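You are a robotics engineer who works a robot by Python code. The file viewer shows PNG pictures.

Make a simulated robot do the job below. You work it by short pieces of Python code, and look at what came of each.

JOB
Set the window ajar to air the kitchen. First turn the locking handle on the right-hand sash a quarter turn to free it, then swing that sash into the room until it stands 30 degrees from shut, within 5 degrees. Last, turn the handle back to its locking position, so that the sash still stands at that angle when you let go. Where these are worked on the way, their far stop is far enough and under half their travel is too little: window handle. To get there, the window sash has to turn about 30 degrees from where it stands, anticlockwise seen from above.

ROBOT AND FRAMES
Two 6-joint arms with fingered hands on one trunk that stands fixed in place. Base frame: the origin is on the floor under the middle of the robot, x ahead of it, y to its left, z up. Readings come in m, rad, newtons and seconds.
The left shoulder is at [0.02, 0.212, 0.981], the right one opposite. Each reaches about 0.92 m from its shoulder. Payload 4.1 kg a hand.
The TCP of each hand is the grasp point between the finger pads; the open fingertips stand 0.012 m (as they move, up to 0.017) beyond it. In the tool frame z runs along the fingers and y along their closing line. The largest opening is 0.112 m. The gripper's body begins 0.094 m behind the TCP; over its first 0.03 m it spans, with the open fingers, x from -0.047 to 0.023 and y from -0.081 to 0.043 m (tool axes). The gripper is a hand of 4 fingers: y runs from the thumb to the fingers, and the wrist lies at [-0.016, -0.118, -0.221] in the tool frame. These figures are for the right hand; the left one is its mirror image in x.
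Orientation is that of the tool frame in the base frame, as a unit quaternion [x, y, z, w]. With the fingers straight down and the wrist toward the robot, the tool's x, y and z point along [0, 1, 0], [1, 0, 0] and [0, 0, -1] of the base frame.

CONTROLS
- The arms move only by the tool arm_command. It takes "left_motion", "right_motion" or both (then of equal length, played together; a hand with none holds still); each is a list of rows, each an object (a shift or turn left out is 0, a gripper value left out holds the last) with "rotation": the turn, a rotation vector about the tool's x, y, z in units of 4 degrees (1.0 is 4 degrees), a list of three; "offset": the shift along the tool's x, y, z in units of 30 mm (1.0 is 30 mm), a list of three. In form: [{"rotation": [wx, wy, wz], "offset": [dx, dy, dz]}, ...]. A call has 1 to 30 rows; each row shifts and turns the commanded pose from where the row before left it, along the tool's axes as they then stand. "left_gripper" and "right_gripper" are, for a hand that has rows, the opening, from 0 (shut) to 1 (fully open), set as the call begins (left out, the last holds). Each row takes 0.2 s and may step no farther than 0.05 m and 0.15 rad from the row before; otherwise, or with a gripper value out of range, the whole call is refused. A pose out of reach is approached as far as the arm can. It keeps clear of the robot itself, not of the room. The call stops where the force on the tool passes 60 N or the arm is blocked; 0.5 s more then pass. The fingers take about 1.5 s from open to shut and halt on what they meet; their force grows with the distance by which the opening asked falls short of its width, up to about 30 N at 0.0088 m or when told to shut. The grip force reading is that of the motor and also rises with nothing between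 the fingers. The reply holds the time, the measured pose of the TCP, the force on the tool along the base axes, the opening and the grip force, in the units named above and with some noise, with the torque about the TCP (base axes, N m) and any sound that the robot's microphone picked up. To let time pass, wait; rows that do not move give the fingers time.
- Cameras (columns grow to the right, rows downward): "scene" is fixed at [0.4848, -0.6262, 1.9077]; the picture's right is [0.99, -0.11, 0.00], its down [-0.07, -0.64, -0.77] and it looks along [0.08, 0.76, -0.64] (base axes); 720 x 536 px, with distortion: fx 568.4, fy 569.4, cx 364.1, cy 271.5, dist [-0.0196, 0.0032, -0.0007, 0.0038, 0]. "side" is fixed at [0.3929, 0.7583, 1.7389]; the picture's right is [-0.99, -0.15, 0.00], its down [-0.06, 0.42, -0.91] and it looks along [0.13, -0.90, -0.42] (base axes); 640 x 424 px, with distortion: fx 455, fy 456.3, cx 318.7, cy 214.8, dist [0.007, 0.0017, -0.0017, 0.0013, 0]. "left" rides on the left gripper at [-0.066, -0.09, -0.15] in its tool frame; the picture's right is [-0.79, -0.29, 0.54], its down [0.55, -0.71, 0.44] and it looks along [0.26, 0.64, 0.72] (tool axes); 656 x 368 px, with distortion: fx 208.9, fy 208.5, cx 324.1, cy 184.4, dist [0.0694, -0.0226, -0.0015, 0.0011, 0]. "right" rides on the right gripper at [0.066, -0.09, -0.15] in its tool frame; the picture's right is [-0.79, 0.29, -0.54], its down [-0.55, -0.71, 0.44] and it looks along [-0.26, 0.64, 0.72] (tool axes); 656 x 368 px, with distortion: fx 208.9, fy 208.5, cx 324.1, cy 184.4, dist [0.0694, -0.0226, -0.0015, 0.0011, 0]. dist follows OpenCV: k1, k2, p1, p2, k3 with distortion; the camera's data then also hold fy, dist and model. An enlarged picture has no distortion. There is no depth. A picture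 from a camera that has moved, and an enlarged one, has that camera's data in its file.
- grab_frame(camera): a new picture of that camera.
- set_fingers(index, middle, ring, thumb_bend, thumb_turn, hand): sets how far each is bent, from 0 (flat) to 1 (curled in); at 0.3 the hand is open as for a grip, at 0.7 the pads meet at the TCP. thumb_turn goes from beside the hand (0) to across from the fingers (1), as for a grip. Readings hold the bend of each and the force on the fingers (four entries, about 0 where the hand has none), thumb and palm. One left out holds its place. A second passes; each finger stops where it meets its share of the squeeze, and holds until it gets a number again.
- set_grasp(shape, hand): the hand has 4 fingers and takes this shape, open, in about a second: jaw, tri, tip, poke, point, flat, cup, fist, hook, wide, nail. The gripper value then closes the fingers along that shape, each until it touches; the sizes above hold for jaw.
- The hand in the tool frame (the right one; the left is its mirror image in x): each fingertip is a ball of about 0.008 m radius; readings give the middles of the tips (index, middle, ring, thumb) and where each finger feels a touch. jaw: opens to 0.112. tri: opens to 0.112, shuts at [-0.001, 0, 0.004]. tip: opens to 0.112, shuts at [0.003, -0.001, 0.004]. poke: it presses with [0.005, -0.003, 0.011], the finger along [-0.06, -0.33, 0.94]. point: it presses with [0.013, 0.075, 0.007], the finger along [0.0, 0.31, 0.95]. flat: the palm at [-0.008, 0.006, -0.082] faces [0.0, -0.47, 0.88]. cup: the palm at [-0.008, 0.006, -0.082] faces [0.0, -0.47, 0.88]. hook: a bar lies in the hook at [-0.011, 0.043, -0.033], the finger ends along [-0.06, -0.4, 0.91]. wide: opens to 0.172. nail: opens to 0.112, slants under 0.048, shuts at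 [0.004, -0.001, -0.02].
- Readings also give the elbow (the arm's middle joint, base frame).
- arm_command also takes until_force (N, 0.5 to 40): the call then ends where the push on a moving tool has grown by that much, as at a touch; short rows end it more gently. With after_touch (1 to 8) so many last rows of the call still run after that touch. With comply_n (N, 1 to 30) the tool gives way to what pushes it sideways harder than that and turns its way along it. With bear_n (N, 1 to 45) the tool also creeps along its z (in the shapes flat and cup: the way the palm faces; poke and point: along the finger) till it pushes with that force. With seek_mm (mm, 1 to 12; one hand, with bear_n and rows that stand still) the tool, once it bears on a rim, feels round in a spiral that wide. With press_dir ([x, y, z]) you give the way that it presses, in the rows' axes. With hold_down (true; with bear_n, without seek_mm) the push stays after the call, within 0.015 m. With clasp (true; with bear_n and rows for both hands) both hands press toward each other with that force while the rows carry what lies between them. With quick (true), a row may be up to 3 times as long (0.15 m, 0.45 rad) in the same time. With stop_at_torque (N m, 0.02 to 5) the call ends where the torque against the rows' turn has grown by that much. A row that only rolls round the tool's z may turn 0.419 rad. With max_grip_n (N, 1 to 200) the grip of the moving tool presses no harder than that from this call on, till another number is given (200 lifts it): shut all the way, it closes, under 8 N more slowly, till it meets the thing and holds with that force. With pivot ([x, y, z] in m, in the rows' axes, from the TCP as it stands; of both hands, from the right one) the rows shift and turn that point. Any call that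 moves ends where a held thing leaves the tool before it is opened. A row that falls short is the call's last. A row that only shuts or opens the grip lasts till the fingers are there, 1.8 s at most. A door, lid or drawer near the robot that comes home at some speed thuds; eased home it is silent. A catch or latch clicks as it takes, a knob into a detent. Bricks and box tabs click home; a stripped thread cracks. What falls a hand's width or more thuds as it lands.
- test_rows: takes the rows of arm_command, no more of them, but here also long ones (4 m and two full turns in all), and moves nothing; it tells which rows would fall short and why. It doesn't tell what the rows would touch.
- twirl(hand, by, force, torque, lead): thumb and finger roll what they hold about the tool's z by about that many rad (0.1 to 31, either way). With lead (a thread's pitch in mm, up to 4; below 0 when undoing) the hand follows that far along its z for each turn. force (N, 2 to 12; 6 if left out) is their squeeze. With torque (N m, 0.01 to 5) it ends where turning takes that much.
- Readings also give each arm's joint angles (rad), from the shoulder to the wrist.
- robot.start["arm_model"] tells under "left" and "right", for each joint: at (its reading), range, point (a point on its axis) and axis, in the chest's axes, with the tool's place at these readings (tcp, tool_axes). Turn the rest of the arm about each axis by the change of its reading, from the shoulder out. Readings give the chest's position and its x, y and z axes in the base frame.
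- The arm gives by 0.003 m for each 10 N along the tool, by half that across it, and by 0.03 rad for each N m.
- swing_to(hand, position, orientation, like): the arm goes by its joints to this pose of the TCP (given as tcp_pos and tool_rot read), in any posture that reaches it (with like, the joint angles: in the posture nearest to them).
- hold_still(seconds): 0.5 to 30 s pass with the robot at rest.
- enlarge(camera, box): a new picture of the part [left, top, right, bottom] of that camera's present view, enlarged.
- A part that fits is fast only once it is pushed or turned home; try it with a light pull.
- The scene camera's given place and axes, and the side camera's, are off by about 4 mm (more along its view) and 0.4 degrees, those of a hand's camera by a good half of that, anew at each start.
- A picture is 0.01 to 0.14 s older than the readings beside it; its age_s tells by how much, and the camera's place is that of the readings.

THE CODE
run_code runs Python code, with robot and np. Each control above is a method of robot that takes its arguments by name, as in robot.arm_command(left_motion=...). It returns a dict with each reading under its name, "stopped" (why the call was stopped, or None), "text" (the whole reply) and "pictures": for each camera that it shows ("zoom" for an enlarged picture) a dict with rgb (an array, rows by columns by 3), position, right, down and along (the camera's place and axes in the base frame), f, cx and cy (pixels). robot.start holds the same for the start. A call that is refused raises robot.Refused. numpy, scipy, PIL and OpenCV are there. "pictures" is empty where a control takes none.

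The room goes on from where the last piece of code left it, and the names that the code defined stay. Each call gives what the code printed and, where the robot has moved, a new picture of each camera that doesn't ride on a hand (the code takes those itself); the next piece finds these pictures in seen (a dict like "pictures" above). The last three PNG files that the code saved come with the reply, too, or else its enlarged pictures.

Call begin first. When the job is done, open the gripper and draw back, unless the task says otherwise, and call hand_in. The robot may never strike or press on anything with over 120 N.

Request:
begin()

```text
The code runs in /workdir/runs/start0.
t: 0.0
left_tcp_pos: [0.3945, 0.2114, 1.1821]
left_tool_rot: [0.707, 0.707, 0.0, 0.0]
left_force: [0.3, -0.2, -0.2]
left_ft_torque: [0.0, 0.0, 0.0]
left_grip_width: 0.1115
left_gripper_force: 0.0
left_shape: jaw
left_bend: [0.3, 0.3, 0.3, 0.3, 0.97]
left_finger forces: [0.1, 0.0, 0.1, 0.0, 0.0, 0.0]
left_fingertips: [[-0.0123, 0.0629, 0.0041], [0.0113, 0.0645, 0.0039], [0.0342, 0.0642, -0.0004], [-0.0007, -0.0643, 0.0025]]
left_joint angles: [-0.635, -0.113, 0.0, 1.85, -0.698, 1.115, 0.742]
left_elbow: [0.0133, 0.3433, 1.3322]
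right_tcp_pos: [0.3946, -0.2118, 1.183]
right_tool_rot: [0.707, 0.707, 0.0, 0.0]
right_force: [0.3, 0.0, -0.3]
right_ft_torque: [0.05, -0.01, -0.04]
right_grip_width: 0.1116
right_gripper_force: 0.1
right_shape: jaw
right_bend: [0.3, 0.3, 0.3, 0.3, 0.97]
right_finger forces: [0.0, 0.0, 0.0, 0.0, 0.0, 0.0]
right_fingertips: [[0.0119, 0.0636, 0.0038], [-0.0107, 0.0638, 0.0035], [-0.0339, 0.0637, 0.0], [0.0, -0.0647, 0.0015]]
right_joint angles: [-0.635, -0.113, 0.0, 1.85, -0.698, 1.115, 0.742]
right_elbow: [0.0165, -0.3438, 1.332]
chest position: [0.0007, -0.0002, 0.98]
chest axes: [[1.0, 0.0, 0.0], [0.0, 1.0, 0.0], [0.0, 0.0, 1.0]]
at 0 s; pictures: scene, side
```

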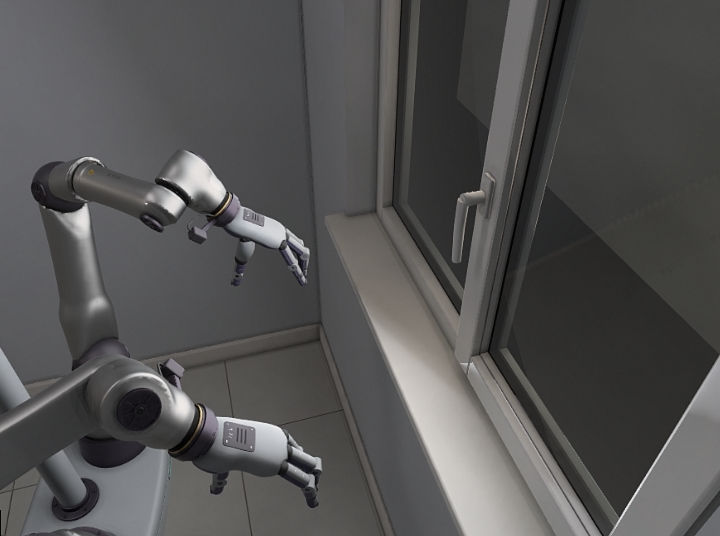

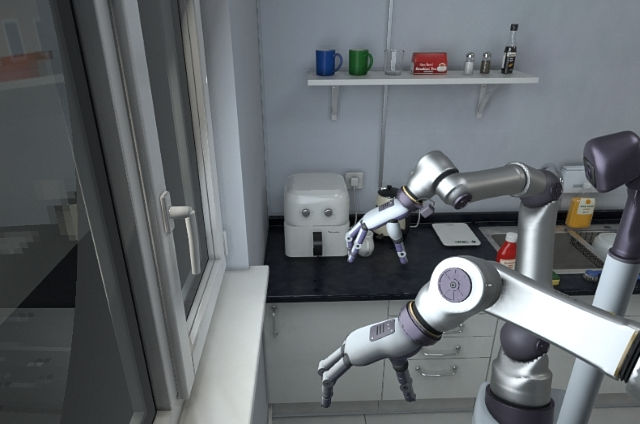

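```python
from PIL import Image
import json
print(robot.start.keys())
print(robot.start["arm_model"])
for c,p in robot.start["pictures"].items():
    print(c,{k:v for k,v in p.items() if k!='rgb'})
def save(p,name): Image.fromarray(p['rgb']).save(name)
z1=robot.enlarge(camera="scene",box=[420,150,540,280]); p1=z1['pictures']['zoom']; save(p1,'z1.png')
z2=robot.enlarge(camera="side",box=[130,170,250,290]); p2=z2['pictures']['zoom']; save(p2,'z2.png')
print({k:v for k,v in p1.items() if k!='rgb'},p1['rgb'].shape)
print({k:v for k,v in p2.items() if k!='rgb'},p2['rgb'].shape)
a=robot.grab_frame(camera="left")['pictures']['left']; b=robot.grab_frame(camera="right")['pictures']['right']
Image.fromarray(np.vstack([a['rgb'],b['rgb']])).save('h.png')
```

```text
dict_keys(['stopped', 'text', 't', 'left_tcp_pos', 'left_tool_rot', 'left_force', 'left_ft_torque', 'left_grip_width', 'left_gripper_force', 'left_shape', 'left_bend', 'left_finger forces', 'left_fingertips', 'left_joint angles', 'left_elbow', 'right_tcp_pos', 'right_tool_rot', 'right_force', 'right_ft_torque', 'right_grip_width', 'right_gripper_force', 'right_shape', 'right_bend', 'right_finger forces', 'right_fingertips', 'right_joint angles', 'right_elbow', 'chest position', 'chest axes', 'pictures', 'arm_model'])
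{'left': {'at': [-0.63565, -0.11397, 0.0, 1.84935, -0.69883, 1.11492, 0.74142], 'range': [[-2.25147, 2.25147], [-1.46608, 2.05949], [0.0, 0.0], [0.03491, 2.56563], [-2.86234, 2.86234], [-2.00713, 2.00713], [-3.00197, 3.00197]], 'point': [[0.02, 0.1566, -0.1514], [0.02, 0.2119, 0.0], [0.0098, 0.257, 0.1016], [0.015, 0.3436, 0.35], [0.0911, 0.2981, 0.3891], [0.2764, 0.2285, 0.4235], [0.3186, 0.2285, 0.3675]], 'axis': [[0.0, 0.3429, 0.9394], [0.5937, 0.7559, -0.2759], [0.0, 0.0, 0.0], [0.5937, 0.7559, -0.2759], [-0.7938, 0.6064, -0.0468], [0.5394, 0.7375, 0.4064], [-0.6017, 0.0, 0.7987]], 'slides': [False, False, False, False, False, False, False], 'tcp': [0.3946, 0.212, 0.2021], 'tool_axes': [[0.0001, 1.0, 0.0], [1.0, -0.0001, -0.0001], [-0.0001, 0.0, -1.0]]}, 'right': {'at': [-0.63565, -0.11414, 0.0, 1.84935, -0.69883, 1.11492, 0.74107], 'range': [[-2.25147, 2.25147], [-1.46608, 2.05949], [0.0, 0.0], [0.03491, 2.56563], [-2.86234, 2.86234], [-2.00713, 2.00713], [-3.00197, 3.00197]], 'point': [[0.02, -0.1566, -0.1514], [0.02, -0.2119, 0.0], [0.0098, -0.2571, 0.1016], [0.0149, -0.3436, 0.35], [0.0911, -0.2981, 0.3891], [0.2764, -0.2285, 0.4235], [0.3185, -0.2285, 0.3676]], 'axis': [[0.0, 0.3429, -0.9394], [-0.5937, 0.7559, 0.2759], [0.0, 0.0, 0.0], [-0.5937, 0.7559, 0.2759], [0.7938, 0.6064, 0.047], [-0.5394, 0.7376, -0.4063], [0.6018, 0.0001, -0.7987]], 'slides': [False, False, False, False, False, False, False], 'tcp': [0.3946, -0.212, 0.2021], 'tool_axes': [[-0.0003, 1.0, -0.0001], [1.0, 0.0003, 0.0], [0.0, -0.0001, -1.0]]}}
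scene {'position': array([ 0.4848, -0.6262,  1.9077]), 'right': array([ 0.9943, -0.1065,  0.    ]), 'down': array([-0.0686, -0.6404, -0.765 ]), 'along': array([ 0.0815,  0.7606, -0.6441]), 'f': 568.4, 'cx': 364.1, 'cy': 271.5, 'fy': 569.4, 'dist': array([-0.0196,  0.0032, -0.0007,  0.0038,  0.    ]), 'model': 'radial', 'age_s': 0.055}
right {'position': array([ 0.3065, -0.146 ,  1.3325]), 'right': array([ 0.287 , -0.793 ,  0.5374]), 'down': array([-0.7109, -0.5523, -0.4353]), 'along': array([ 0.6421, -0.257 , -0.7223]), 'f': 208.9, 'cx': 324.1, 'cy': 184.4, 'fy': 208.5, 'dist': array([ 0.0694, -0.0226, -0.0015,  0.0011,  0.    ]), 'model': 'radial', 'age_s': 0.041}
left {'position': array([0.3065, 0.145 , 1.3343]), 'right': array([-0.2861, -0.7918, -0.5395]), 'down': array([-0.7101,  0.5533, -0.4355]), 'along': array([ 0.6434,  0.2585, -0.7206]), 'f': 208.9, 'cx': 324.1, 'cy': 184.4, 'fy': 208.5, 'dist': array([ 0.0694, -0.0226, -0.0015,  0.0011,  0.    ]), 'model': 'radial', 'age_s': 0.021}
side {'position': array([0.3929, 0.7583, 1.7389]), 'right': array([-0.9891, -0.1474,  0.    ]), 'down': array([-0.0619,  0.4156, -0.9074]), 'along': array([ 0.1338, -0.8975, -0.4202]), 'f': 455.0, 'cx': 318.7, 'cy': 214.8, 'fy': 456.3, 'dist': array([ 0.007 ,  0.0017, -0.0017,  0.0013,  0.    ]), 'model': 'radial', 'age_s': 0.043}
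{'position': array([ 0.4848, -0.6262,  1.9077]), 'right': array([ 0.9943, -0.1065,  0.    ]), 'down': array([-0.0686, -0.6404, -0.765 ]), 'along': array([ 0.0815,  0.7606, -0.6441]), 'f': 2363.7, 'cx': -121.3, 'cy': 504.4, 'age_s': 0.055} (540, 720, 3)
{'position': array([0.3929, 0.7583, 1.7389]), 'right': array([-0.9891, -0.1474,  0.    ]), 'down': array([-0.0619,  0.4156, -0.9074]), 'along': array([ 0.1338, -0.8975, -0.4202]), 'f': 1603.4, 'cx': 773.7, 'cy': 157.3, 'age_s': 0.043} (422, 640, 3)
at 0 s; pictures: z1.png, z2.png, h.png
```

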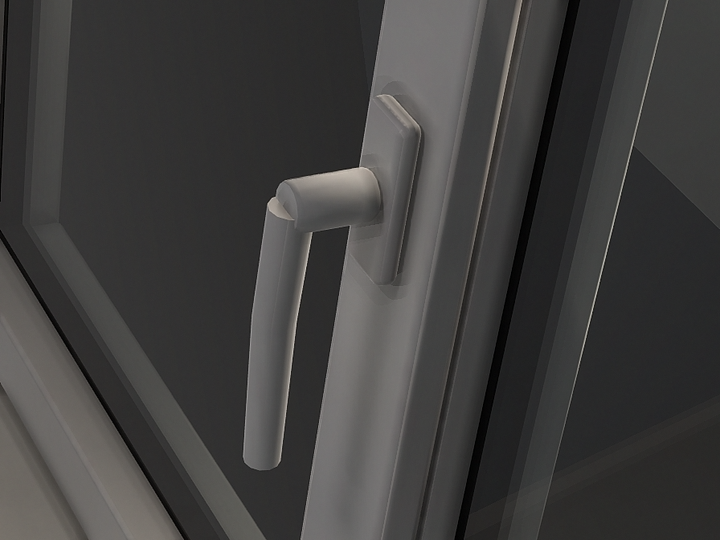

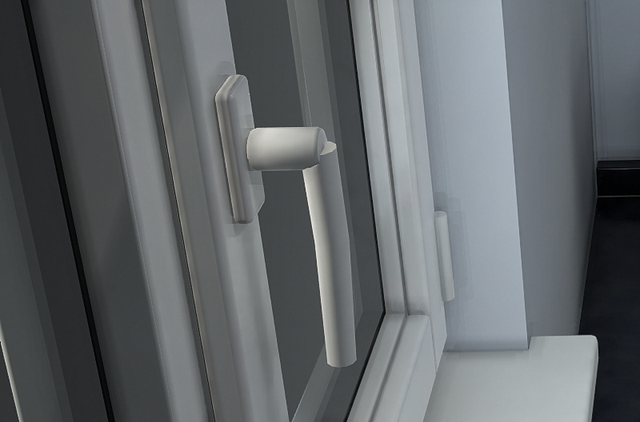

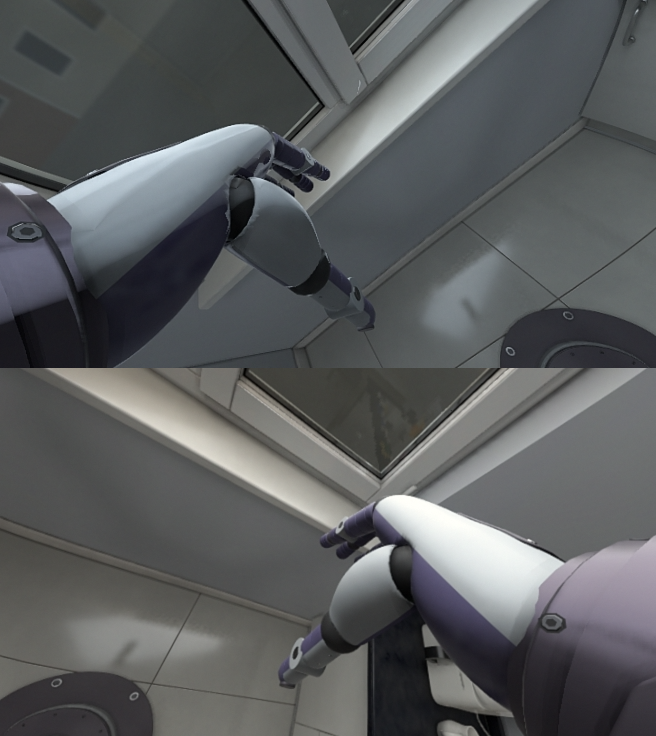

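```python
import cv2
from scipy.spatial.transform import Rotation as Rot
np.set_printoptions(precision=4,suppress=True)
def ray(p,uv):
    u,v=uv
    if 'dist' in p and p.get('dist') is not None:
        K=np.array([[p['f'],0,p['cx']],[0,p.get('fy',p['f']),p['cy']],[0,0,1]])
        x,y=cv2.undistortPointsIter(np.array([[[u,v]]],float),K,np.array(p['dist'],float),None,None,(cv2.TERM_CRITERIA_COUNT|cv2.TERM_CRITERIA_EPS,100,1e-9))[0,0]
    else:
        x,y=(u-p['cx'])/p['f'],(v-p['cy'])/p.get('fy',p['f'])
    d=np.array(p['along'])+x*np.array(p['right'])+y*np.array(p['down'])
    return np.array(p['position']),d/np.linalg.norm(d)
def proj(p,X):
    X=np.atleast_2d(np.array(X,float))-np.array(p['position'])
    c=np.stack([X@p['right'],X@p['down'],X@p['along']],1)
    K=np.array([[p['f'],0,p['cx']],[0,p.get('fy',p['f']),p['cy']],[0,0,1]])
    d=np.array(p['dist'],float) if 'dist' in p else np.zeros(5)
    return cv2.projectPoints(c,np.zeros(3),np.zeros(3),K,d)[0][:,0]
def tri(*obs):
    A=np.zeros((3,3));b=np.zeros(3);rs=[]
    for p,uv in obs:
        o,d=ray(p,uv);M=np.eye(3)-np.outer(d,d);A+=M;b+=M@o;rs.append((o,M))
    X=np.linalg.solve(A,b)
    return X,[round(float(np.linalg.norm(M@(X-o))),4) for o,M in rs]
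def onplane(p,uv,ax,val):
    o,d=ray(p,uv);return o+d*(val-o[ax])/d[ax]
print('hub end',tri((p1,(287,200)),(p2,(322,148))))
print('hub base',tri((p1,(371,195)),(p2,(252,148))))
print('lever end',tri((p1,(262,463)),(p2,(342,360))))
print('lever top',tri((p1,(288,210)),(p2,(320,155))))
S0=robot.start['pictures']['scene'];D0=robot.start['pictures']['side']
def zoom(cam,box,name):
    p=robot.enlarge(camera=cam,box=box)['pictures']['zoom'];save(p,name);return p
p3=zoom('side',[130,200,290,424],'z1.png')
p4=zoom('scene',[420,300,720,536],'z2.png')
p5=zoom('side',[0,0,320,212],'z3.png')
for p in (p3,p4,p5): print(p['f'],p['cx'],p['cy'],p['rgb'].shape)
```

```text
hub end (array([0.7126, 0.1013, 1.4236]), [0.0044, 0.0044])
hub base (array([0.7463, 0.1039, 1.4222]), [0.0037, 0.0037])
lever end (array([0.7169, 0.0978, 1.3011]), [0.0024, 0.0024])
lever top (array([0.7138, 0.1012, 1.4195]), [0.0039, 0.0039])
859.4 525.4 27.7 (422, 640, 3)
1291.6 -108.9 -64.7 (540, 720, 3)
911.1 637.3 427.1 (422, 640, 3)
at 0 s; pictures: z1.png, z2.png, z3.png
```

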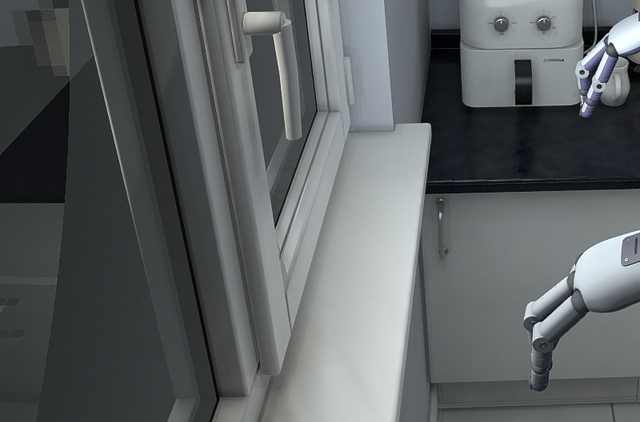

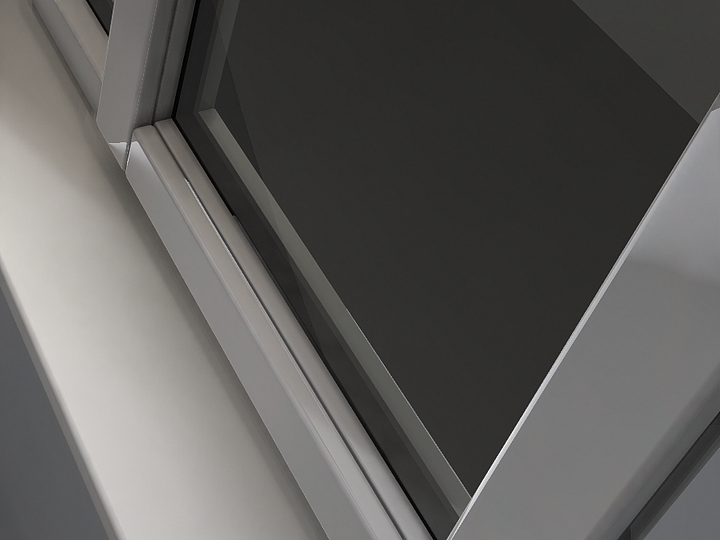

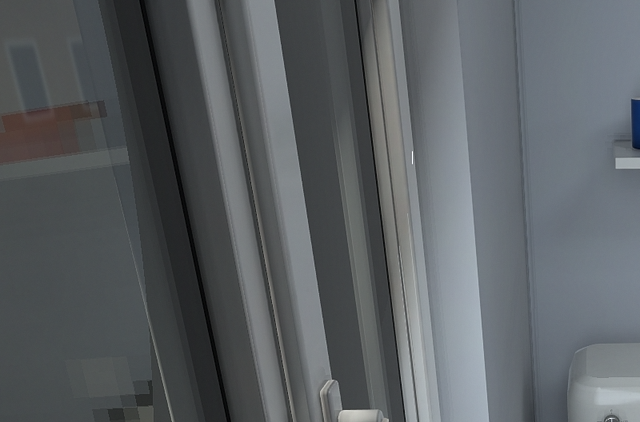

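```python
print('bottom rail/stile joint',tri((p4,(127,170)),(p3,(291,333))))
for z in (1.0,1.02,1.04):
    print(z,'scene rail bottom edge',onplane(p4,(127,170),2,z),onplane(p4,(330,540),2,z),' side',onplane(p3,(277,374),2,z),onplane(p3,(349,128),2,z))
print('sill',[onplane(S0,uv,2,0.98) for uv in [(325,218),(463,536)]],[onplane(D0,uv,2,0.98) for uv in [(269,267),(252,424)]])
for x in (0.74,0.75,0.76): print(x,'hinge',onplane(p2,(441,213),0,x),onplane(p2,(449,297),0,x))
AM=robot.start['arm_model'];CH=np.array([0,0,0.98])
def fk(h,q,all=False):
    m=AM[h];R=np.eye(3);t=np.zeros(3);pts=[]
    for i in range(7):
        pt=np.array(m['point'][i]);pts.append(R@pt+t+CH)
        ax=np.array(m['axis'][i])
        if np.linalg.norm(ax)<0.5: continue
        Ri=Rot.from_rotvec(ax/np.linalg.norm(ax)*(q[i]-m['at'][i])).as_matrix()
        t=R@(pt-Ri@pt)+t;R=R@Ri
    P=R@np.array(m['tcp'])+t+CH;Rt=R@np.array(m['tool_axes']).T
    return (P,Rt,np.array(pts)) if all else (P,Rt)
from scipy.optimize import least_squares
IDX=[0,1,3,4,5,6]
def ik(h,P,R,q0):
    rg=np.array(AM[h]['range'])[IDX]
    def full(x):
        q=np.zeros(7);q[IDX]=x;return q
    def f(x):
        p,r=fk(h,full(x));return np.r_[p-P,0.3*Rot.from_matrix(r@R.T).as_rotvec()]
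    x0=np.clip(np.array(q0)[IDX],rg[:,0]+1e-3,rg[:,1]-1e-3)
    s=least_squares(f,x0,bounds=(rg[:,0],rg[:,1]))
    return full(s.x),np.linalg.norm(s.fun)
def ikall(h,P,R,n=25):
    rg=np.array(AM[h]['range']);out=[];rs=np.random.RandomState(0)
    for k in range(n):
        q,e=ik(h,P,R,rs.uniform(rg[:,0],rg[:,1]))
        if e<1e-3 and not any(np.abs(q-o).max()<0.05 for o in out): out.append(q)
    return out
def frame(y,z):
    z=np.array(z,float);z/=np.linalg.norm(z);y=np.array(y,float);y-=z*(y@z);y/=np.linalg.norm(y);return np.stack([np.cross(y,z),y,z],1)
HUB=np.array([0.717,0.10,1.423])
for h in ('left','right'):
  for ys in (-1,1):
    R0=frame([0,ys,0],[1,0,0]);P0=HUB+[0,0,-0.065]
    for a in (0,90,-90):
        Ra=Rot.from_rotvec([-np.radians(a),0,0]).as_matrix()
        P=HUB+Ra@(P0-HUB)
        print(h,ys,a,P,[q.round(2).tolist() for q in ikall(h,P,Ra@R0,12)])
```

```text
bottom rail/stile joint (array([0.7633, 0.0759, 1.0259]), [0.0036, 0.0036])
1.0 scene rail bottom edge [0.7753 0.098  1.    ] [ 0.8355 -0.2417  1.    ]  side [0.7641 0.1119 1.    ] [ 0.8558 -0.3916  1.    ]
1.02 scene rail bottom edge [0.7689 0.082  1.02  ] [ 0.8278 -0.2501  1.02  ]  side [0.754  0.1294 1.02  ] [ 0.8433 -0.3605  1.02  ]
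1.04 scene rail bottom edge [0.7625 0.0661 1.04  ] [ 0.8201 -0.2586  1.04  ]  side [0.744  0.1469 1.04  ] [ 0.8308 -0.3294  1.04  ]
sill [array([0.5163, 0.7165, 0.98  ]), array([ 0.6908, -0.2154,  0.98  ])] [array([ 0.733 , -0.4491,  0.98  ]), array([0.6203, 0.1369, 0.98  ])]
0.74 hinge [ 0.74   -0.12    1.2735] [ 0.74   -0.1197  1.2117]
0.75 hinge [ 0.75   -0.1453  1.2601] [ 0.75   -0.145   1.1965]
0.76 hinge [ 0.76   -0.1706  1.2467] [ 0.76   -0.1703  1.1813]
left -1 0 [0.717 0.1   1.358] [[-0.24, 0.47, 0.0, 1.24, -1.78, -0.38, -0.14], [-0.38, 0.52, 0.0, 0.82, 0.51, 0.49, -2.36]]
left -1 90 [0.717 0.035 1.423] [[-0.61, 0.67, 0.0, 1.01, 0.42, -0.78, -0.94]]
left -1 -90 [0.717 0.165 1.423] []
left 1 0 [0.717 0.1   1.358] [[-0.63, 0.86, 0.0, 0.45, 1.44, -1.21, -0.48]]
left 1 90 [0.717 0.035 1.423] []
left 1 -90 [0.717 0.165 1.423] [[-0.41, 0.5, 0.0, 1.21, 0.19, -0.75, -0.66]]
right -1 0 [0.717 0.1   1.358] []
right -1 90 [0.717 0.035 1.423] [[-0.7, 0.81, 0.0, 0.79, 0.54, -0.76, -1.1]]
right -1 -90 [0.717 0.165 1.423] []
right 1 0 [0.717 0.1   1.358] [[-0.49, 0.78, 0.0, 0.81, -2.59, -0.23, 0.72], [-0.69, 0.79, 0.0, 0.72, -0.28, 0.27, -1.57]]
right 1 90 [0.717 0.035 1.423] []
right 1 -90 [0.717 0.165 1.423] []
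at 0 s; pictures: none, as the robot has not moved
```

```python
yaw=np.radians(10.4)
N=np.array([np.cos(yaw),np.sin(yaw),0]);U=np.array([-np.sin(yaw),np.cos(yaw),0]);Z=np.array([0,0,1.])  # N into wall, U to the left
F0=np.array([0.7633,0.0759,1.0259])
def onpl(p,uv,P0,n):
    o,d=ray(p,uv);return o+d*((P0-o)@n)/(d@n)
for off in (0,-0.005,-0.01): print('hinge',off,onpl(p2,(441,213),F0+off*N,N),onpl(p2,(449,297),F0+off*N,N))
print('far corner',onpl(p3,(349,128),F0,N))
print('scene hinge stile inner edge',onpl(p4,(450,535),F0,N),onpl(p4,(712,110),F0,N),'outer',onpl(p4,(620,537),F0,N),onpl(p4,(719,400),F0,N))
print('hub off plane',(HUB-F0)@N,(HUB-F0)@U)
HINGE=np.array([0.84,-0.385,0])
def pose(R0,P0,a,s,hub=None,hinge=None):
    hub=HUB if hub is None else hub;hinge=HINGE if hinge is None else hinge
    Ra=Rot.from_rotvec(-N*np.radians(a)).as_matrix();Rs=Rot.from_rotvec(Z*np.radians(s)).as_matrix()
    P=hub+Ra@(P0-hub);P=hinge+Rs@(P-hinge)
    return P,Rs@Ra@R0
def sv(h,q):
    p,r=fk(h,q);J=[]
    for i in IDX:
        d=q.copy();d[i]+=1e-5;p2_,r2=fk(h,d);J.append(np.r_[p2_-p,0.3*Rot.from_matrix(r2@r.T).as_rotvec()]/1e-5)
    return np.linalg.svd(np.array(J))[1][-1]
path=[(a,0) for a in range(0,91,10)]+[(90,s) for s in range(5,31,5)]+[(a,30) for a in range(80,-1,-10)]
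rg=np.array(AM['left']['range'])
for psi in (-25,-10,0,15,30):
  for phi in (0,15):
    R0=frame(-U,N)
    R0=R0@Rot.from_rotvec([np.radians(psi),0,0]).as_matrix()@Rot.from_rotvec([0,np.radians(phi),0]).as_matrix()
    P0=HUB+[0,0,-0.065]
    for q in ikall('left',P0,R0,10):
        q0=q.copy();ms=9;mm=9;me=0;mj=0
        for a,s in path:
            qn,e=ik('left',*pose(R0,P0,a,s),q);mj=max(mj,np.abs(qn-q).max());q=qn
            me=max(me,e);ms=min(ms,sv('left',q));mm=min(mm,np.minimum(q-rg[:,0],rg[:,1]-q)[IDX].min())
        print(psi,phi,R0[:,2].round(2),q0.round(2),'err %.3f sv %.3f margin %.2f jump %.2f'%(me,ms,mm,mj))
```

```text
hinge 0 [ 0.8506 -0.4     1.1251] [ 0.8505 -0.3991  1.0439]
hinge -0.005 [ 0.8412 -0.376   1.1378] [ 0.841  -0.3751  1.0583]
hinge -0.01 [ 0.8317 -0.352   1.1506] [ 0.8315 -0.3511  1.0727]
far corner [ 0.8435 -0.361   1.0197]
scene hinge stile inner edge [ 0.8361 -0.3208  1.1762] [ 0.8366 -0.3233  1.5342] outer [ 0.8482 -0.3869  1.3123] [ 0.8478 -0.3846  1.4269]
hub off plane -0.04118884769812128 0.03206210887170354
-25 0 [ 0.97 -0.25  0.  ] [-0.11  0.61  0.    0.92 -1.99 -0.82  0.1 ] err 0.040 sv 0.039 margin 0.00 jump 0.43
-25 0 [ 0.97 -0.25  0.  ] [-0.24  0.7   0.    0.37  0.75  0.98 -2.46] err 0.206 sv 0.000 margin 0.00 jump 1.95
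-25 15 [ 0.93 -0.24  0.26] [-0.13  0.55  0.    1.24 -1.46 -0.8  -0.6 ] err 0.160 sv 0.000 margin 0.00 jump 1.77
-10 0 [1.   0.01 0.  ] [-0.24  0.47  0.    1.25 -1.77 -0.37 -0.15] err 0.048 sv 0.028 margin 0.00 jump 0.61
-10 0 [1.   0.01 0.  ] [-0.38  0.52  0.    0.83  0.5   0.48 -2.35] err 0.136 sv 0.001 margin 0.00 jump 1.70
-10 15 [0.97 0.01 0.26] [-0.3   0.45  0.    1.42 -0.94 -0.48 -1.12] err 0.018 sv 0.000 margin 0.00 jump 0.61
-10 15 [0.97 0.01 0.26] [-0.26  0.5   0.    0.96  1.3   0.44  3.  ] err 0.238 sv 0.013 margin 0.00 jump 1.83
0 0 [0.98 0.18 0.  ] [-0.43  0.45  0.    1.28 -0.9  -0.01 -0.99] err 0.055 sv 0.000 margin 0.00 jump 0.88
0 0 [0.98 0.18 0.  ] [-0.48  0.47  0.    1.14 -0.31  0.12 -1.57] err 0.055 sv 0.000 margin 0.00 jump 0.29
0 15 [0.95 0.17 0.26] [-0.44  0.45  0.    1.36 -0.29 -0.29 -1.75] err 0.033 sv 0.000 margin 0.00 jump 0.36
0 15 [0.95 0.17 0.26] [-0.32  0.48  0.    1.04  1.49  0.2   2.77] err 0.273 sv 0.013 margin 0.00 jump 1.99
15 0 [0.9  0.43 0.  ] [-0.4   0.49  0.    1.3  -2.17  0.26  0.29] err 0.000 sv 0.029 margin 0.23 jump 0.39
15 0 [0.9  0.43 0.  ] [-0.38  0.53  0.    0.89  2.4  -0.29  1.96] err 0.244 sv 0.000 margin 0.00 jump 0.43
30 0 [0.76 0.65 0.  ] [-0.53  0.61  0.    1.19 -1.93  0.63  0.08] err 0.024 sv 0.000 margin 0.34 jump 0.28
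30 0 [0.76 0.65 0.  ] [-0.54  0.67  0.    0.67  1.88 -0.63  2.41] err 0.244 sv 0.000 margin 0.00 jump 0.23
30 15 [0.74 0.63 0.26] [-0.44  0.59  0.    1.34 -2.49  0.7   0.44] err 0.058 sv 0.000 margin 0.29 jump 0.47
30 15 [0.74 0.63 0.26] [-0.58  0.62  0.    0.95  1.18 -0.58  2.95] err 0.237 sv 0.000 margin 0.00 jump 0.31
at 0 s; pictures: none, as the robot has not moved
```

```python
import time
HINGE=np.array([0.843,-0.385,0])
def fkJ(h,q):
    m=AM[h];R=np.eye(3);t=np.zeros(3);ps=[];axs=[]
    for i in IDX:
        pt=np.array(m['point'][i]);ax=np.array(m['axis'][i]);ax=ax/np.linalg.norm(ax)
        ps.append(R@pt+t);axs.append(R@ax)
        Ri=cv2.Rodrigues(ax*(q[i]-m['at'][i]))[0]
        t=R@(pt-Ri@pt)+t;R=R@Ri
    P=R@np.array(m['tcp'])+t;Rt=R@np.array(m['tool_axes']).T
    axs=np.array(axs);J=np.vstack([np.cross(axs,P-np.array(ps)).T,0.3*axs.T])
    return P+CH,Rt,J
def ikf(h,P,R,q,it=40):
    rg=np.array(AM[h]['range']);q=np.array(q,float)
    for k in range(it):
        p,r,J=fkJ(h,q);e=np.r_[P-p,0.3*cv2.Rodrigues(R@r.T)[0][:,0]]
        if np.linalg.norm(e)<2e-4:break
        d=J.T@np.linalg.solve(J@J.T+1e-4*np.eye(6),e);d*=min(1,0.4/np.abs(d).max())
        q[IDX]+=d;q=np.clip(q,rg[:,0],rg[:,1])
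    return q,np.linalg.norm(e),np.linalg.svd(J)[1][-1]
def ikall2(h,P,R,n=14):
    rg=np.array(AM[h]['range']);out=[];rs=np.random.RandomState(0)
    for k in range(n):
        q=rs.uniform(rg[:,0],rg[:,1]);q[:4]=[-0.4,0.5,0,1.1]
        q,e,s=ikf(h,P,R,q)
        if e<1e-3 and not any(np.abs(q-o).max()<0.1 for o in out): out.append(q)
    return out
def evalpath(h,R0,P0,q,verbose=False):
    rg=np.array(AM[h]['range']);ms=9;mm=9;me=0;mj=0
    for a,s in path:
        qn,e,sv_=ikf(h,*pose(R0,P0,a,s),q);mj=max(mj,np.abs(qn-q).max());q=qn
        me=max(me,e);ms=min(ms,sv_);mm=min(mm,np.minimum(q-rg[:,0],rg[:,1]-q)[IDX].min())
        if verbose: print(a,s,q.round(2),round(e,4),round(sv_,3))
        elif e>0.01: break
    return me,ms,mm,mj
t0=time.time();res=[]
for h in ('left','right'):
 for ys in (-1,1):
  for psi in range(-30,31,10):
   for phi in (-30,-15,0,15,30):
    R0=frame(ys*U,N)@Rot.from_rotvec([np.radians(psi),0,0]).as_matrix()@Rot.from_rotvec([0,np.radians(phi),0]).as_matrix()
    P0=HUB+[0,0,-0.065]
    for q in ikall2(h,P0,R0,8):
        r=evalpath(h,R0,P0,q)
        if r[0]<0.003: res.append((h,ys,psi,phi,R0[:,2].round(2),q.round(2),np.round(r,3)))
print(time.time()-t0)
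for r in res: print(*r)
```

```text
22.28492784500122
left -1 20 -15 [ 0.83  0.49 -0.26] [-0.58  0.64  0.    0.87 -1.04  0.61 -0.68] [0.    0.024 0.408 0.424]
left -1 30 -15 [ 0.74  0.63 -0.26] [-0.62  0.76  0.    0.71 -1.2   0.79 -0.54] [0.    0.022 0.337 0.272]
right -1 10 15 [0.91 0.34 0.26] [-0.78  1.13  0.    0.21  1.36 -0.96 -0.26] [0.    0.02  0.177 0.307]
right -1 10 30 [0.81 0.3  0.5 ] [-0.77  1.22  0.    0.22  1.04 -0.98  0.16] [0.    0.019 0.19  0.35 ]
right -1 20 30 [0.75 0.44 0.5 ] [-0.74  1.02  0.    0.63  0.91 -0.91  0.46] [0.    0.019 0.456 0.62 ]
at 0 s; pictures: none, as the robot has not moved
```

```python
path=[(a,0) for a in range(0,96,5)]+[(90,s) for s in range(3,34,3)]+[(a,31) for a in range(85,-6,-5)]
t0=time.time();res=[]
h='left';ys=-1
for rr in (0.055,0.075):
  for psi in range(0,31,5):
   for phi in (-20,-15,-10,-5,0,5,10):
    R0=frame(ys*U,N)@Rot.from_rotvec([np.radians(psi),0,0]).as_matrix()@Rot.from_rotvec([0,np.radians(phi),0]).as_matrix()
    P0=HUB+[0,0,-rr]+0.008*R0[:,2]
    for q in ikall2(h,P0,R0,8):
        r=evalpath(h,R0,P0,q)
        if r[0]<0.003: res.append((rr,psi,phi,R0[:,2].round(2),q.round(2),np.round(r,3)))
print(time.time()-t0)
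for r in res: print(*r)
```

```text
23.05655813217163
0.055 15 -15 [ 0.87  0.41 -0.26] [-0.57  0.68  0.    0.69 -0.75  0.64 -1.  ] [0.    0.016 0.097 0.362]
0.055 15 -10 [ 0.89  0.42 -0.17] [-0.54  0.59  0.    0.98 -1.07  0.44 -0.71] [0.    0.02  0.212 0.285]
0.055 15 -5 [ 0.9   0.43 -0.09] [-0.48  0.54  0.    1.16 -1.51  0.31 -0.31] [0.    0.023 0.256 0.252]
0.055 15 0 [0.9  0.43 0.  ] [-0.41  0.51  0.    1.24 -2.02  0.25  0.14] [0.    0.019 0.238 0.289]
0.055 20 -15 [ 0.83  0.49 -0.26] [-0.59  0.71  0.    0.69 -0.92  0.67 -0.83] [0.    0.021 0.382 0.232]
0.055 20 -10 [ 0.85  0.5  -0.17] [-0.55  0.61  0.    0.97 -1.24  0.51 -0.54] [0.    0.027 0.37  0.189]
0.055 20 -5 [ 0.86  0.5  -0.09] [-0.51  0.57  0.    1.13 -1.59  0.42 -0.23] [0.    0.028 0.361 0.22 ]
0.055 25 -15 [ 0.79  0.56 -0.26] [-0.61  0.76  0.    0.62 -1.02  0.75 -0.74] [0.    0.016 0.367 0.174]
0.055 25 -10 [ 0.8   0.57 -0.17] [-0.57  0.66  0.    0.92 -1.33  0.6  -0.45] [0.    0.031 0.382 0.193]
0.075 15 -15 [ 0.87  0.41 -0.26] [-0.55  0.61  0.    0.93 -0.91  0.51 -0.8 ] [0.    0.018 0.141 0.322]
0.075 15 -10 [ 0.89  0.42 -0.17] [-0.5   0.55  0.    1.14 -1.29  0.36 -0.47] [0.    0.022 0.229 0.265]
0.075 15 -5 [ 0.9   0.43 -0.09] [-0.44  0.51  0.    1.26 -1.79  0.27 -0.03] [0.    0.018 0.248 0.296]
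0.075 20 -20 [ 0.81  0.48 -0.34] [-0.58  0.74  0.    0.61 -0.8   0.76 -0.89] [0.    0.018 0.296 0.274]
0.075 20 -15 [ 0.83  0.49 -0.26] [-0.56  0.63  0.    0.93 -1.09  0.56 -0.62] [0.    0.024 0.446 0.206]
0.075 20 -10 [ 0.85  0.5  -0.17] [-0.52  0.57  0.    1.12 -1.42  0.45 -0.33] [0.    0.028 0.433 0.216]
0.075 25 -20 [ 0.77  0.54 -0.34] [-0.6   0.8   0.    0.52 -0.9   0.83 -0.8 ] [0.    0.01  0.363 0.2  ]
0.075 25 -15 [ 0.79  0.56 -0.26] [-0.58  0.67  0.    0.89 -1.2   0.64 -0.5 ] [0.    0.028 0.378 0.184]
0.075 30 -15 [ 0.74  0.63 -0.26] [-0.6   0.72  0.    0.81 -1.26  0.74 -0.45] [0.003 0.005 0.028 0.383]
at 0 s; pictures: none, as the robot has not moved
```

```python
print('counter edge',[onplane(D0,uv,2,0.9) for uv in [(270,297),(400,296),(600,296)]])
last=robot.start
def cur(h,r=None):
    r=r or last
    return np.array(r[h+'_tcp_pos']),Rot.from_quat(r[h+'_tool_rot']).as_matrix()
def mkrows(P,R,wps,ds=0.03,da=0.1):
    rows=[]
    for Pn,Rn in wps:
        rv=Rot.from_matrix(R.T@Rn).as_rotvec()
        n=max(1,int(np.ceil(max(np.linalg.norm(Pn-P)/ds,np.linalg.norm(rv)/da)-1e-9)))
        Ps,Rs=P,R
        for k in range(1,n+1):
            Pk=Ps+(Pn-Ps)*k/n;Rk=Rs@Rot.from_rotvec(rv*k/n).as_matrix()
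            rows.append({'rotation':(Rot.from_matrix(R.T@Rk).as_rotvec()/np.radians(4)).tolist(),'offset':(R.T@(Pk-P)/0.03).tolist()})
            P,R=Pk,Rk
    return rows
def show(r,h='left'):
    global last
    last=r
    print('t',r['t'],'stopped',r['stopped'],'P',np.array(r[h+'_tcp_pos']),'F',r[h+'_force'],'T',r[h+'_ft_torque'],'w',r[h+'_grip_width'],'gf',r[h+'_gripper_force'],'ff',r[h+'_finger forces'],'q',r[h+'_joint angles'])
    for l in r['text'].split('\n'):
        if any(k in l.lower() for k in ('sound','click','thud','heard','microphone')): print('  >>',l)
P,R=cur('right')
Rz=lambda d:Rot.from_rotvec([0,0,np.radians(d)]).as_matrix()
rows=mkrows(P,R,[(np.array([0.28,-0.50,1.10]),Rz(-40)@R)])
print(len(rows),robot.test_rows(right_motion=rows)['text'])
def gripR(psi,phi): return frame(-U,N)@Rot.from_rotvec([np.radians(psi),0,0]).as_matrix()@Rot.from_rotvec([0,np.radians(phi),0]).as_matrix()
RG=gripR(18,-8);PG=HUB+[0,0,-0.07]+0.008*RG[:,2]
qg=ikall2('left',PG,RG,10);print(qg)
qg=ikf('left',PG,RG,[-0.52,0.57,0,1.12,-1.42,0.45,-0.33])[0]
evalpath('left',RG,PG,qg,True)
q=qg
for d in np.arange(0.02,0.21,0.02):
    q,e,s=ikf('left',PG-d*N,RG,q);print(round(d,2),q.round(2),round(e,4),round(s,3))
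```

```text
counter edge [array([ 0.7214, -0.4009,  0.9   ]), array([ 0.3153, -0.4672,  0.9   ]), array([-0.3076, -0.5603,  0.9   ])]
11 every row is in reach
right fingertips at the last pose, as now bent (base frame): [[0.336, -0.532, 1.096], [0.322, -0.55, 1.096], [0.307, -0.567, 1.1], [0.231, -0.459, 1.098]]
[array([-0.5012,  0.5536,  0.    ,  1.1544, -1.4892,  0.39  , -0.2887]), array([-0.392 ,  0.6166,  0.    ,  0.689 ,  2.5351, -0.5081,  1.8958])]
0 0 [-0.5   0.55  0.    1.15 -1.49  0.39 -0.29] 0.0 0.029
5 0 [-0.49  0.55  0.    1.17 -1.6   0.36 -0.1 ] 0.0001 0.028
10 0 [-0.48  0.55  0.    1.18 -1.72  0.34  0.1 ] 0.0001 0.028
15 0 [-0.46  0.56  0.    1.19 -1.85  0.32  0.3 ] 0.0001 0.029
20 0 [-0.45  0.56  0.    1.19 -1.96  0.31  0.49] 0.0001 0.03
25 0 [-0.44  0.57  0.    1.18 -2.07  0.31  0.68] 0.0 0.031
30 0 [-0.44  0.58  0.    1.17 -2.16  0.31  0.85] 0.0 0.033
35 0 [-0.44  0.58  0.    1.16 -2.24  0.33  1.  ] 0.0 0.035
40 0 [-0.43  0.59  0.    1.14 -2.31  0.34  1.14] 0.0 0.037
45 0 [-0.44  0.6   0.    1.13 -2.36  0.36  1.27] 0.0 0.04
50 0 [-0.44  0.61  0.    1.11 -2.39  0.38  1.39] 0.0 0.043
55 0 [-0.44  0.62  0.    1.1  -2.42  0.41  1.49] 0.0 0.045
60 0 [-0.45  0.63  0.    1.08 -2.43  0.44  1.58] 0.0 0.048
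65 0 [-0.45  0.64  0.    1.07 -2.44  0.46  1.67] 0.0 0.05
70 0 [-0.46  0.66  0.    1.05 -2.44  0.49  1.74] 0.0 0.052
75 0 [-0.47  0.67  0.    1.03 -2.43  0.52  1.81] 0.0 0.053
80 0 [-0.47  0.68  0.    1.01 -2.42  0.55  1.88] 0.0 0.054
85 0 [-0.48  0.69  0.    0.99 -2.4   0.58  1.94] 0.0 0.055
90 0 [-0.49  0.71  0.    0.96 -2.38  0.61  2.  ] 0.0 0.055
95 0 [-0.5   0.72  0.    0.94 -2.35  0.64  2.05] 0.0 0.054
90 3 [-0.54  0.67  0.    1.06 -2.35  0.73  1.98] 0.0001 0.065
90 6 [-0.59  0.65  0.    1.14 -2.32  0.85  1.94] 0.0 0.073
90 9 [-0.65  0.63  0.    1.19 -2.29  0.96  1.91] 0.0 0.079
90 12 [-0.7   0.64  0.    1.22 -2.25  1.07  1.87] 0.0 0.082
90 15 [-0.75  0.65  0.    1.22 -2.21  1.17  1.83] 0.0 0.084
90 18 [-0.81  0.67  0.    1.21 -2.18  1.27  1.79] 0.0 0.084
90 21 [-0.86  0.7   0.    1.18 -2.15  1.36  1.74] 0.0 0.081
90 24 [-0.9   0.75  0.    1.13 -2.13  1.44  1.69] 0.0 0.075
90 27 [-0.95  0.81  0.    1.05 -2.11  1.51  1.63] 0.0 0.067
90 30 [-0.99  0.88  0.    0.93 -2.1   1.57  1.56] 0.0001 0.054
90 33 [-1.02  0.99  0.    0.73 -2.1   1.61  1.45] 0.0 0.034
85 31 [-1.    0.89  0.    0.93 -2.08  1.58  1.47] 0.0 0.054
80 31 [-1.    0.86  0.    0.99 -2.07  1.57  1.41] 0.0 0.059
75 31 [-1.    0.84  0.    1.03 -2.05  1.55  1.35] 0.0 0.064
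70 31 [-1.01  0.82  0.    1.07 -2.03  1.54  1.29] 0.0 0.068
65 31 [-1.01  0.8   0.    1.11 -2.01  1.53  1.22] 0.0 0.071
60 31 [-1.01  0.78  0.    1.15 -1.99  1.52  1.15] 0.0 0.074
55 31 [-1.02  0.76  0.    1.18 -1.96  1.51  1.08] 0.0 0.076
50 31 [-1.02  0.75  0.    1.2  -1.94  1.5   1.  ] 0.0 0.078
45 31 [-1.03  0.73  0.    1.23 -1.91  1.49  0.92] 0.0 0.08
40 31 [-1.03  0.72  0.    1.25 -1.88  1.48  0.84] 0.0 0.081
35 31 [-1.04  0.7   0.    1.26 -1.85  1.47  0.76] 0.0 0.082
30 31 [-1.04  0.69  0.    1.28 -1.82  1.47  0.68] 0.0 0.083
25 31 [-1.05  0.68  0.    1.29 -1.79  1.47  0.59] 0.0 0.084
20 31 [-1.06  0.67  0.    1.29 -1.76  1.47  0.5 ] 0.0 0.084
15 31 [-1.06  0.66  0.    1.3  -1.72  1.47  0.41] 0.0 0.084
10 31 [-1.07  0.66  0.    1.3  -1.69  1.47  0.32] 0.0 0.084
5 31 [-1.07  0.65  0.    1.29 -1.66  1.48  0.22] 0.0 0.083
0 31 [-1.08  0.65  0.    1.29 -1.63  1.49  0.13] 0.0 0.083
-5 31 [-1.08  0.64  0.    1.27 -1.59  1.51  0.03] 0.0 0.082
0.02 [-0.51  0.49  0.    1.26 -1.61  0.4  -0.16] 0.0 0.033
0.04 [-0.53  0.44  0.    1.36 -1.69  0.42 -0.06] 0.0 0.037
0.06 [-0.55  0.39  0.    1.44 -1.75  0.44  0.01] 0.0 0.04
0.08 [-0.57  0.35  0.    1.51 -1.79  0.47  0.06] 0.0 0.044
0.1 [-0.6   0.31  0.    1.58 -1.82  0.5   0.1 ] 0.0 0.048
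0.12 [-0.63  0.27  0.    1.64 -1.83  0.53  0.13] 0.0 0.051
0.14 [-0.66  0.23  0.    1.69 -1.84  0.57  0.15] 0.0 0.055
0.16 [-0.7   0.19  0.    1.75 -1.84  0.6   0.16] 0.0 0.059
0.18 [-0.74  0.16  0.    1.8  -1.83  0.64  0.17] 0.0 0.062
0.2 [-0.78  0.13  0.    1.84 -1.82  0.69  0.18] 0.0 0.066
at 0 s; pictures: scene, side
```

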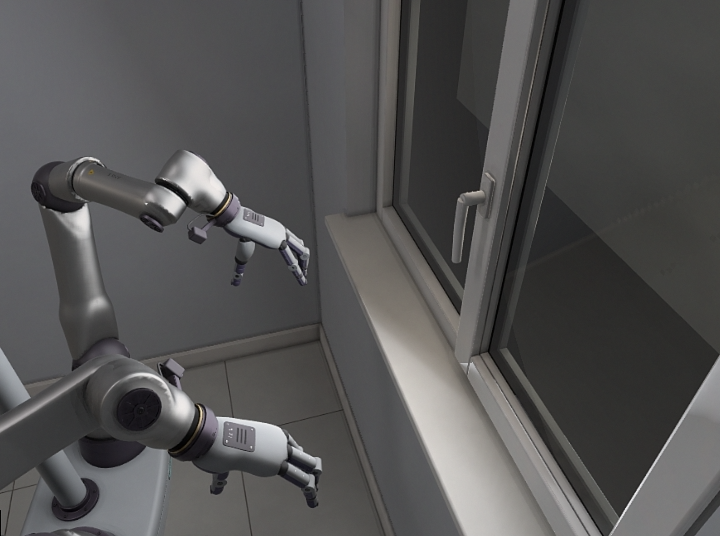

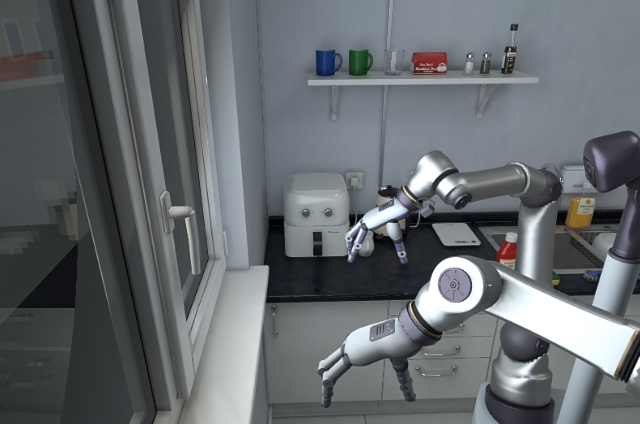

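```python
P,R=cur('right')
rows=mkrows(P,R,[(np.array([0.27,-0.49,1.18]),Rz(-45)@R)])
print(robot.test_rows(right_motion=rows)['text'])
r=robot.arm_command(right_motion=rows);show(r,'right');print(r['right_elbow'])
print(fk('right',r['right_joint angles'],True)[2])
RG=gripR(17,-7);PG=HUB+[0,0,-0.07]+0.008*RG[:,2]
qg=ikf('left',PG,RG,[-0.52,0.57,0,1.12,-1.42,0.45,-0.33])[0]
print(evalpath('left',RG,PG,qg))
qp=ikf('left',PG-0.16*N,RG,[-0.7,0.19,0,1.75,-1.84,0.6,0.16])[0];print(qp)
q0=np.array(r['left_joint angles'])
for s in np.linspace(0,1,8): print(fk('left',q0+(qp-q0)*s)[0])
q=qg
for a,s in path:
    q=ikf('left',*pose(RG,PG,a,s),q)[0]
    if (a,s) in ((90,30),(0,31)): print(a,s,fk('left',q,True)[2][3:],fk('left',q)[0])
```

```text
every row is in reach
right fingertips at the last pose, as now bent (base frame): [[0.323, -0.526, 1.175], [0.308, -0.543, 1.175], [0.291, -0.559, 1.179], [0.225, -0.445, 1.177]]
t 2.7 stopped None P [ 0.2676 -0.4904  1.1811] F [-0.3, 0.4, 0.2] T [-0.01, 0.01, 0.01] w 0.1117 gf 0.1 ff [0.1, 0.0, 0.0, 0.1, 0.0, 0.1] q [0.042, -0.41, 0.0, 1.868, -0.785, 1.176, 0.775]
[-0.0962, -0.332, 1.3165]
[[ 0.02   -0.1566  0.8286]
 [ 0.02   -0.2119  0.98  ]
 [-0.0245 -0.2453  1.0768]
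 [-0.095  -0.3293  1.316 ]
 [-0.0098 -0.3486  1.3581]
 [ 0.1729 -0.4199  1.4018]
 [ 0.2028 -0.4494  1.3458]]
(np.float64(0.00011525040598831611), np.float64(0.02728545610354392), np.float64(0.3703762999419733), np.float64(0.2130400902235427))
[-0.6794  0.1843  0.      1.7639 -1.8902  0.5775  0.1928]
[0.3946 0.2119 1.1814]
[0.4321 0.215  1.2033]
[0.4663 0.2111 1.2291]
[0.4966 0.1993 1.2571]
[0.5222 0.1793 1.2853]
[0.5427 0.1514 1.3118]
[0.5576 0.1161 1.3346]
[0.5667 0.0748 1.352 ]
90 30 [[ 0.1937  0.0382  1.262 ]
 [ 0.247  -0.0319  1.3024]
 [ 0.3301 -0.2014  1.3712]
 [ 0.3844 -0.1641  1.3953]] [ 0.5431 -0.0771  1.4206]
0 31 [[ 0.1378  0.1017  1.3174]
 [ 0.1837  0.0216  1.3468]
 [ 0.2746 -0.1509  1.3954]
 [ 0.3397 -0.1257  1.3885]] [ 0.4894 -0.0274  1.352 ]
at 3 s; pictures: scene, side
```

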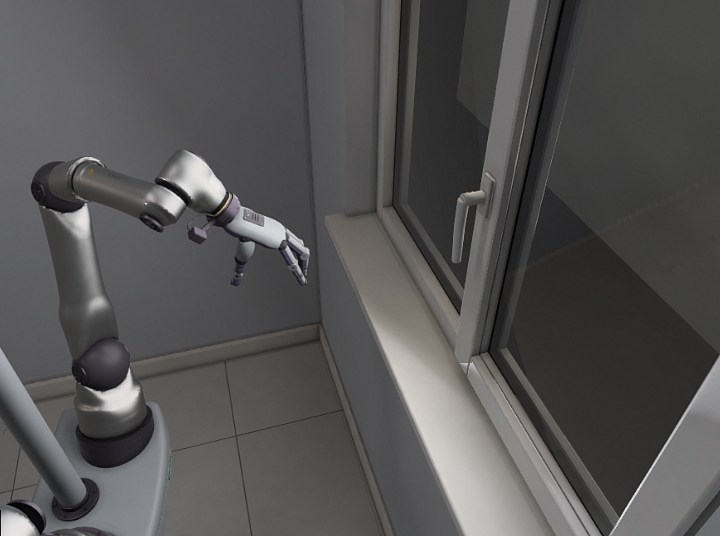

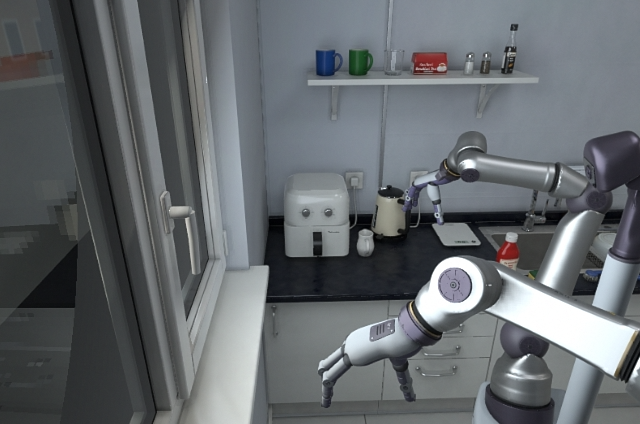

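```python
S1=seen['scene'];D1=seen['side']
ref_s=robot.enlarge(camera='scene',box=[400,280,720,536])['pictures']['zoom']
ref_r=robot.grab_frame(camera='right')['pictures']['right']
r=robot.swing_to(hand='left',position=(PG-0.16*N).tolist(),orientation=Rot.from_matrix(RG).as_quat().tolist(),like=qp.tolist());show(r)
L1=robot.grab_frame(camera='left')['pictures']['left']
def big(p,name,s=2,pts=None):
    im=cv2.resize(p['rgb'],None,fx=s,fy=s,interpolation=cv2.INTER_CUBIC)
    if pts is not None:
        for u,v in proj(p,pts): cv2.circle(im,(int(round((u+.5)*s-.5)),int(round((v+.5)*s-.5))),3,(255,0,0),-1)
    Image.fromarray(im).save(name)
big(L1,'z1.png',2,[HUB,HUB-[0,0,0.122],HUB+0.04*N]);print(proj(L1,[HUB,HUB-[0,0,0.122]]))
big(ref_r,'z2.png',1)
```

```text
t 4.8 stopped None P [0.567  0.0742 1.3524] F [0.3, -0.8, 0.1] T [0.0, -0.01, 0.01] w 0.1118 gf 0.1 ff [0.0, 0.0, 0.1, 0.1, 0.1, 0.1] q [-0.681, 0.185, 0.0, 1.763, -1.883, 0.579, 0.183]
[[319.1303 254.9354]
 [388.5474 218.7014]]
at 5 s; pictures: scene, side, z1.png, z2.png
```

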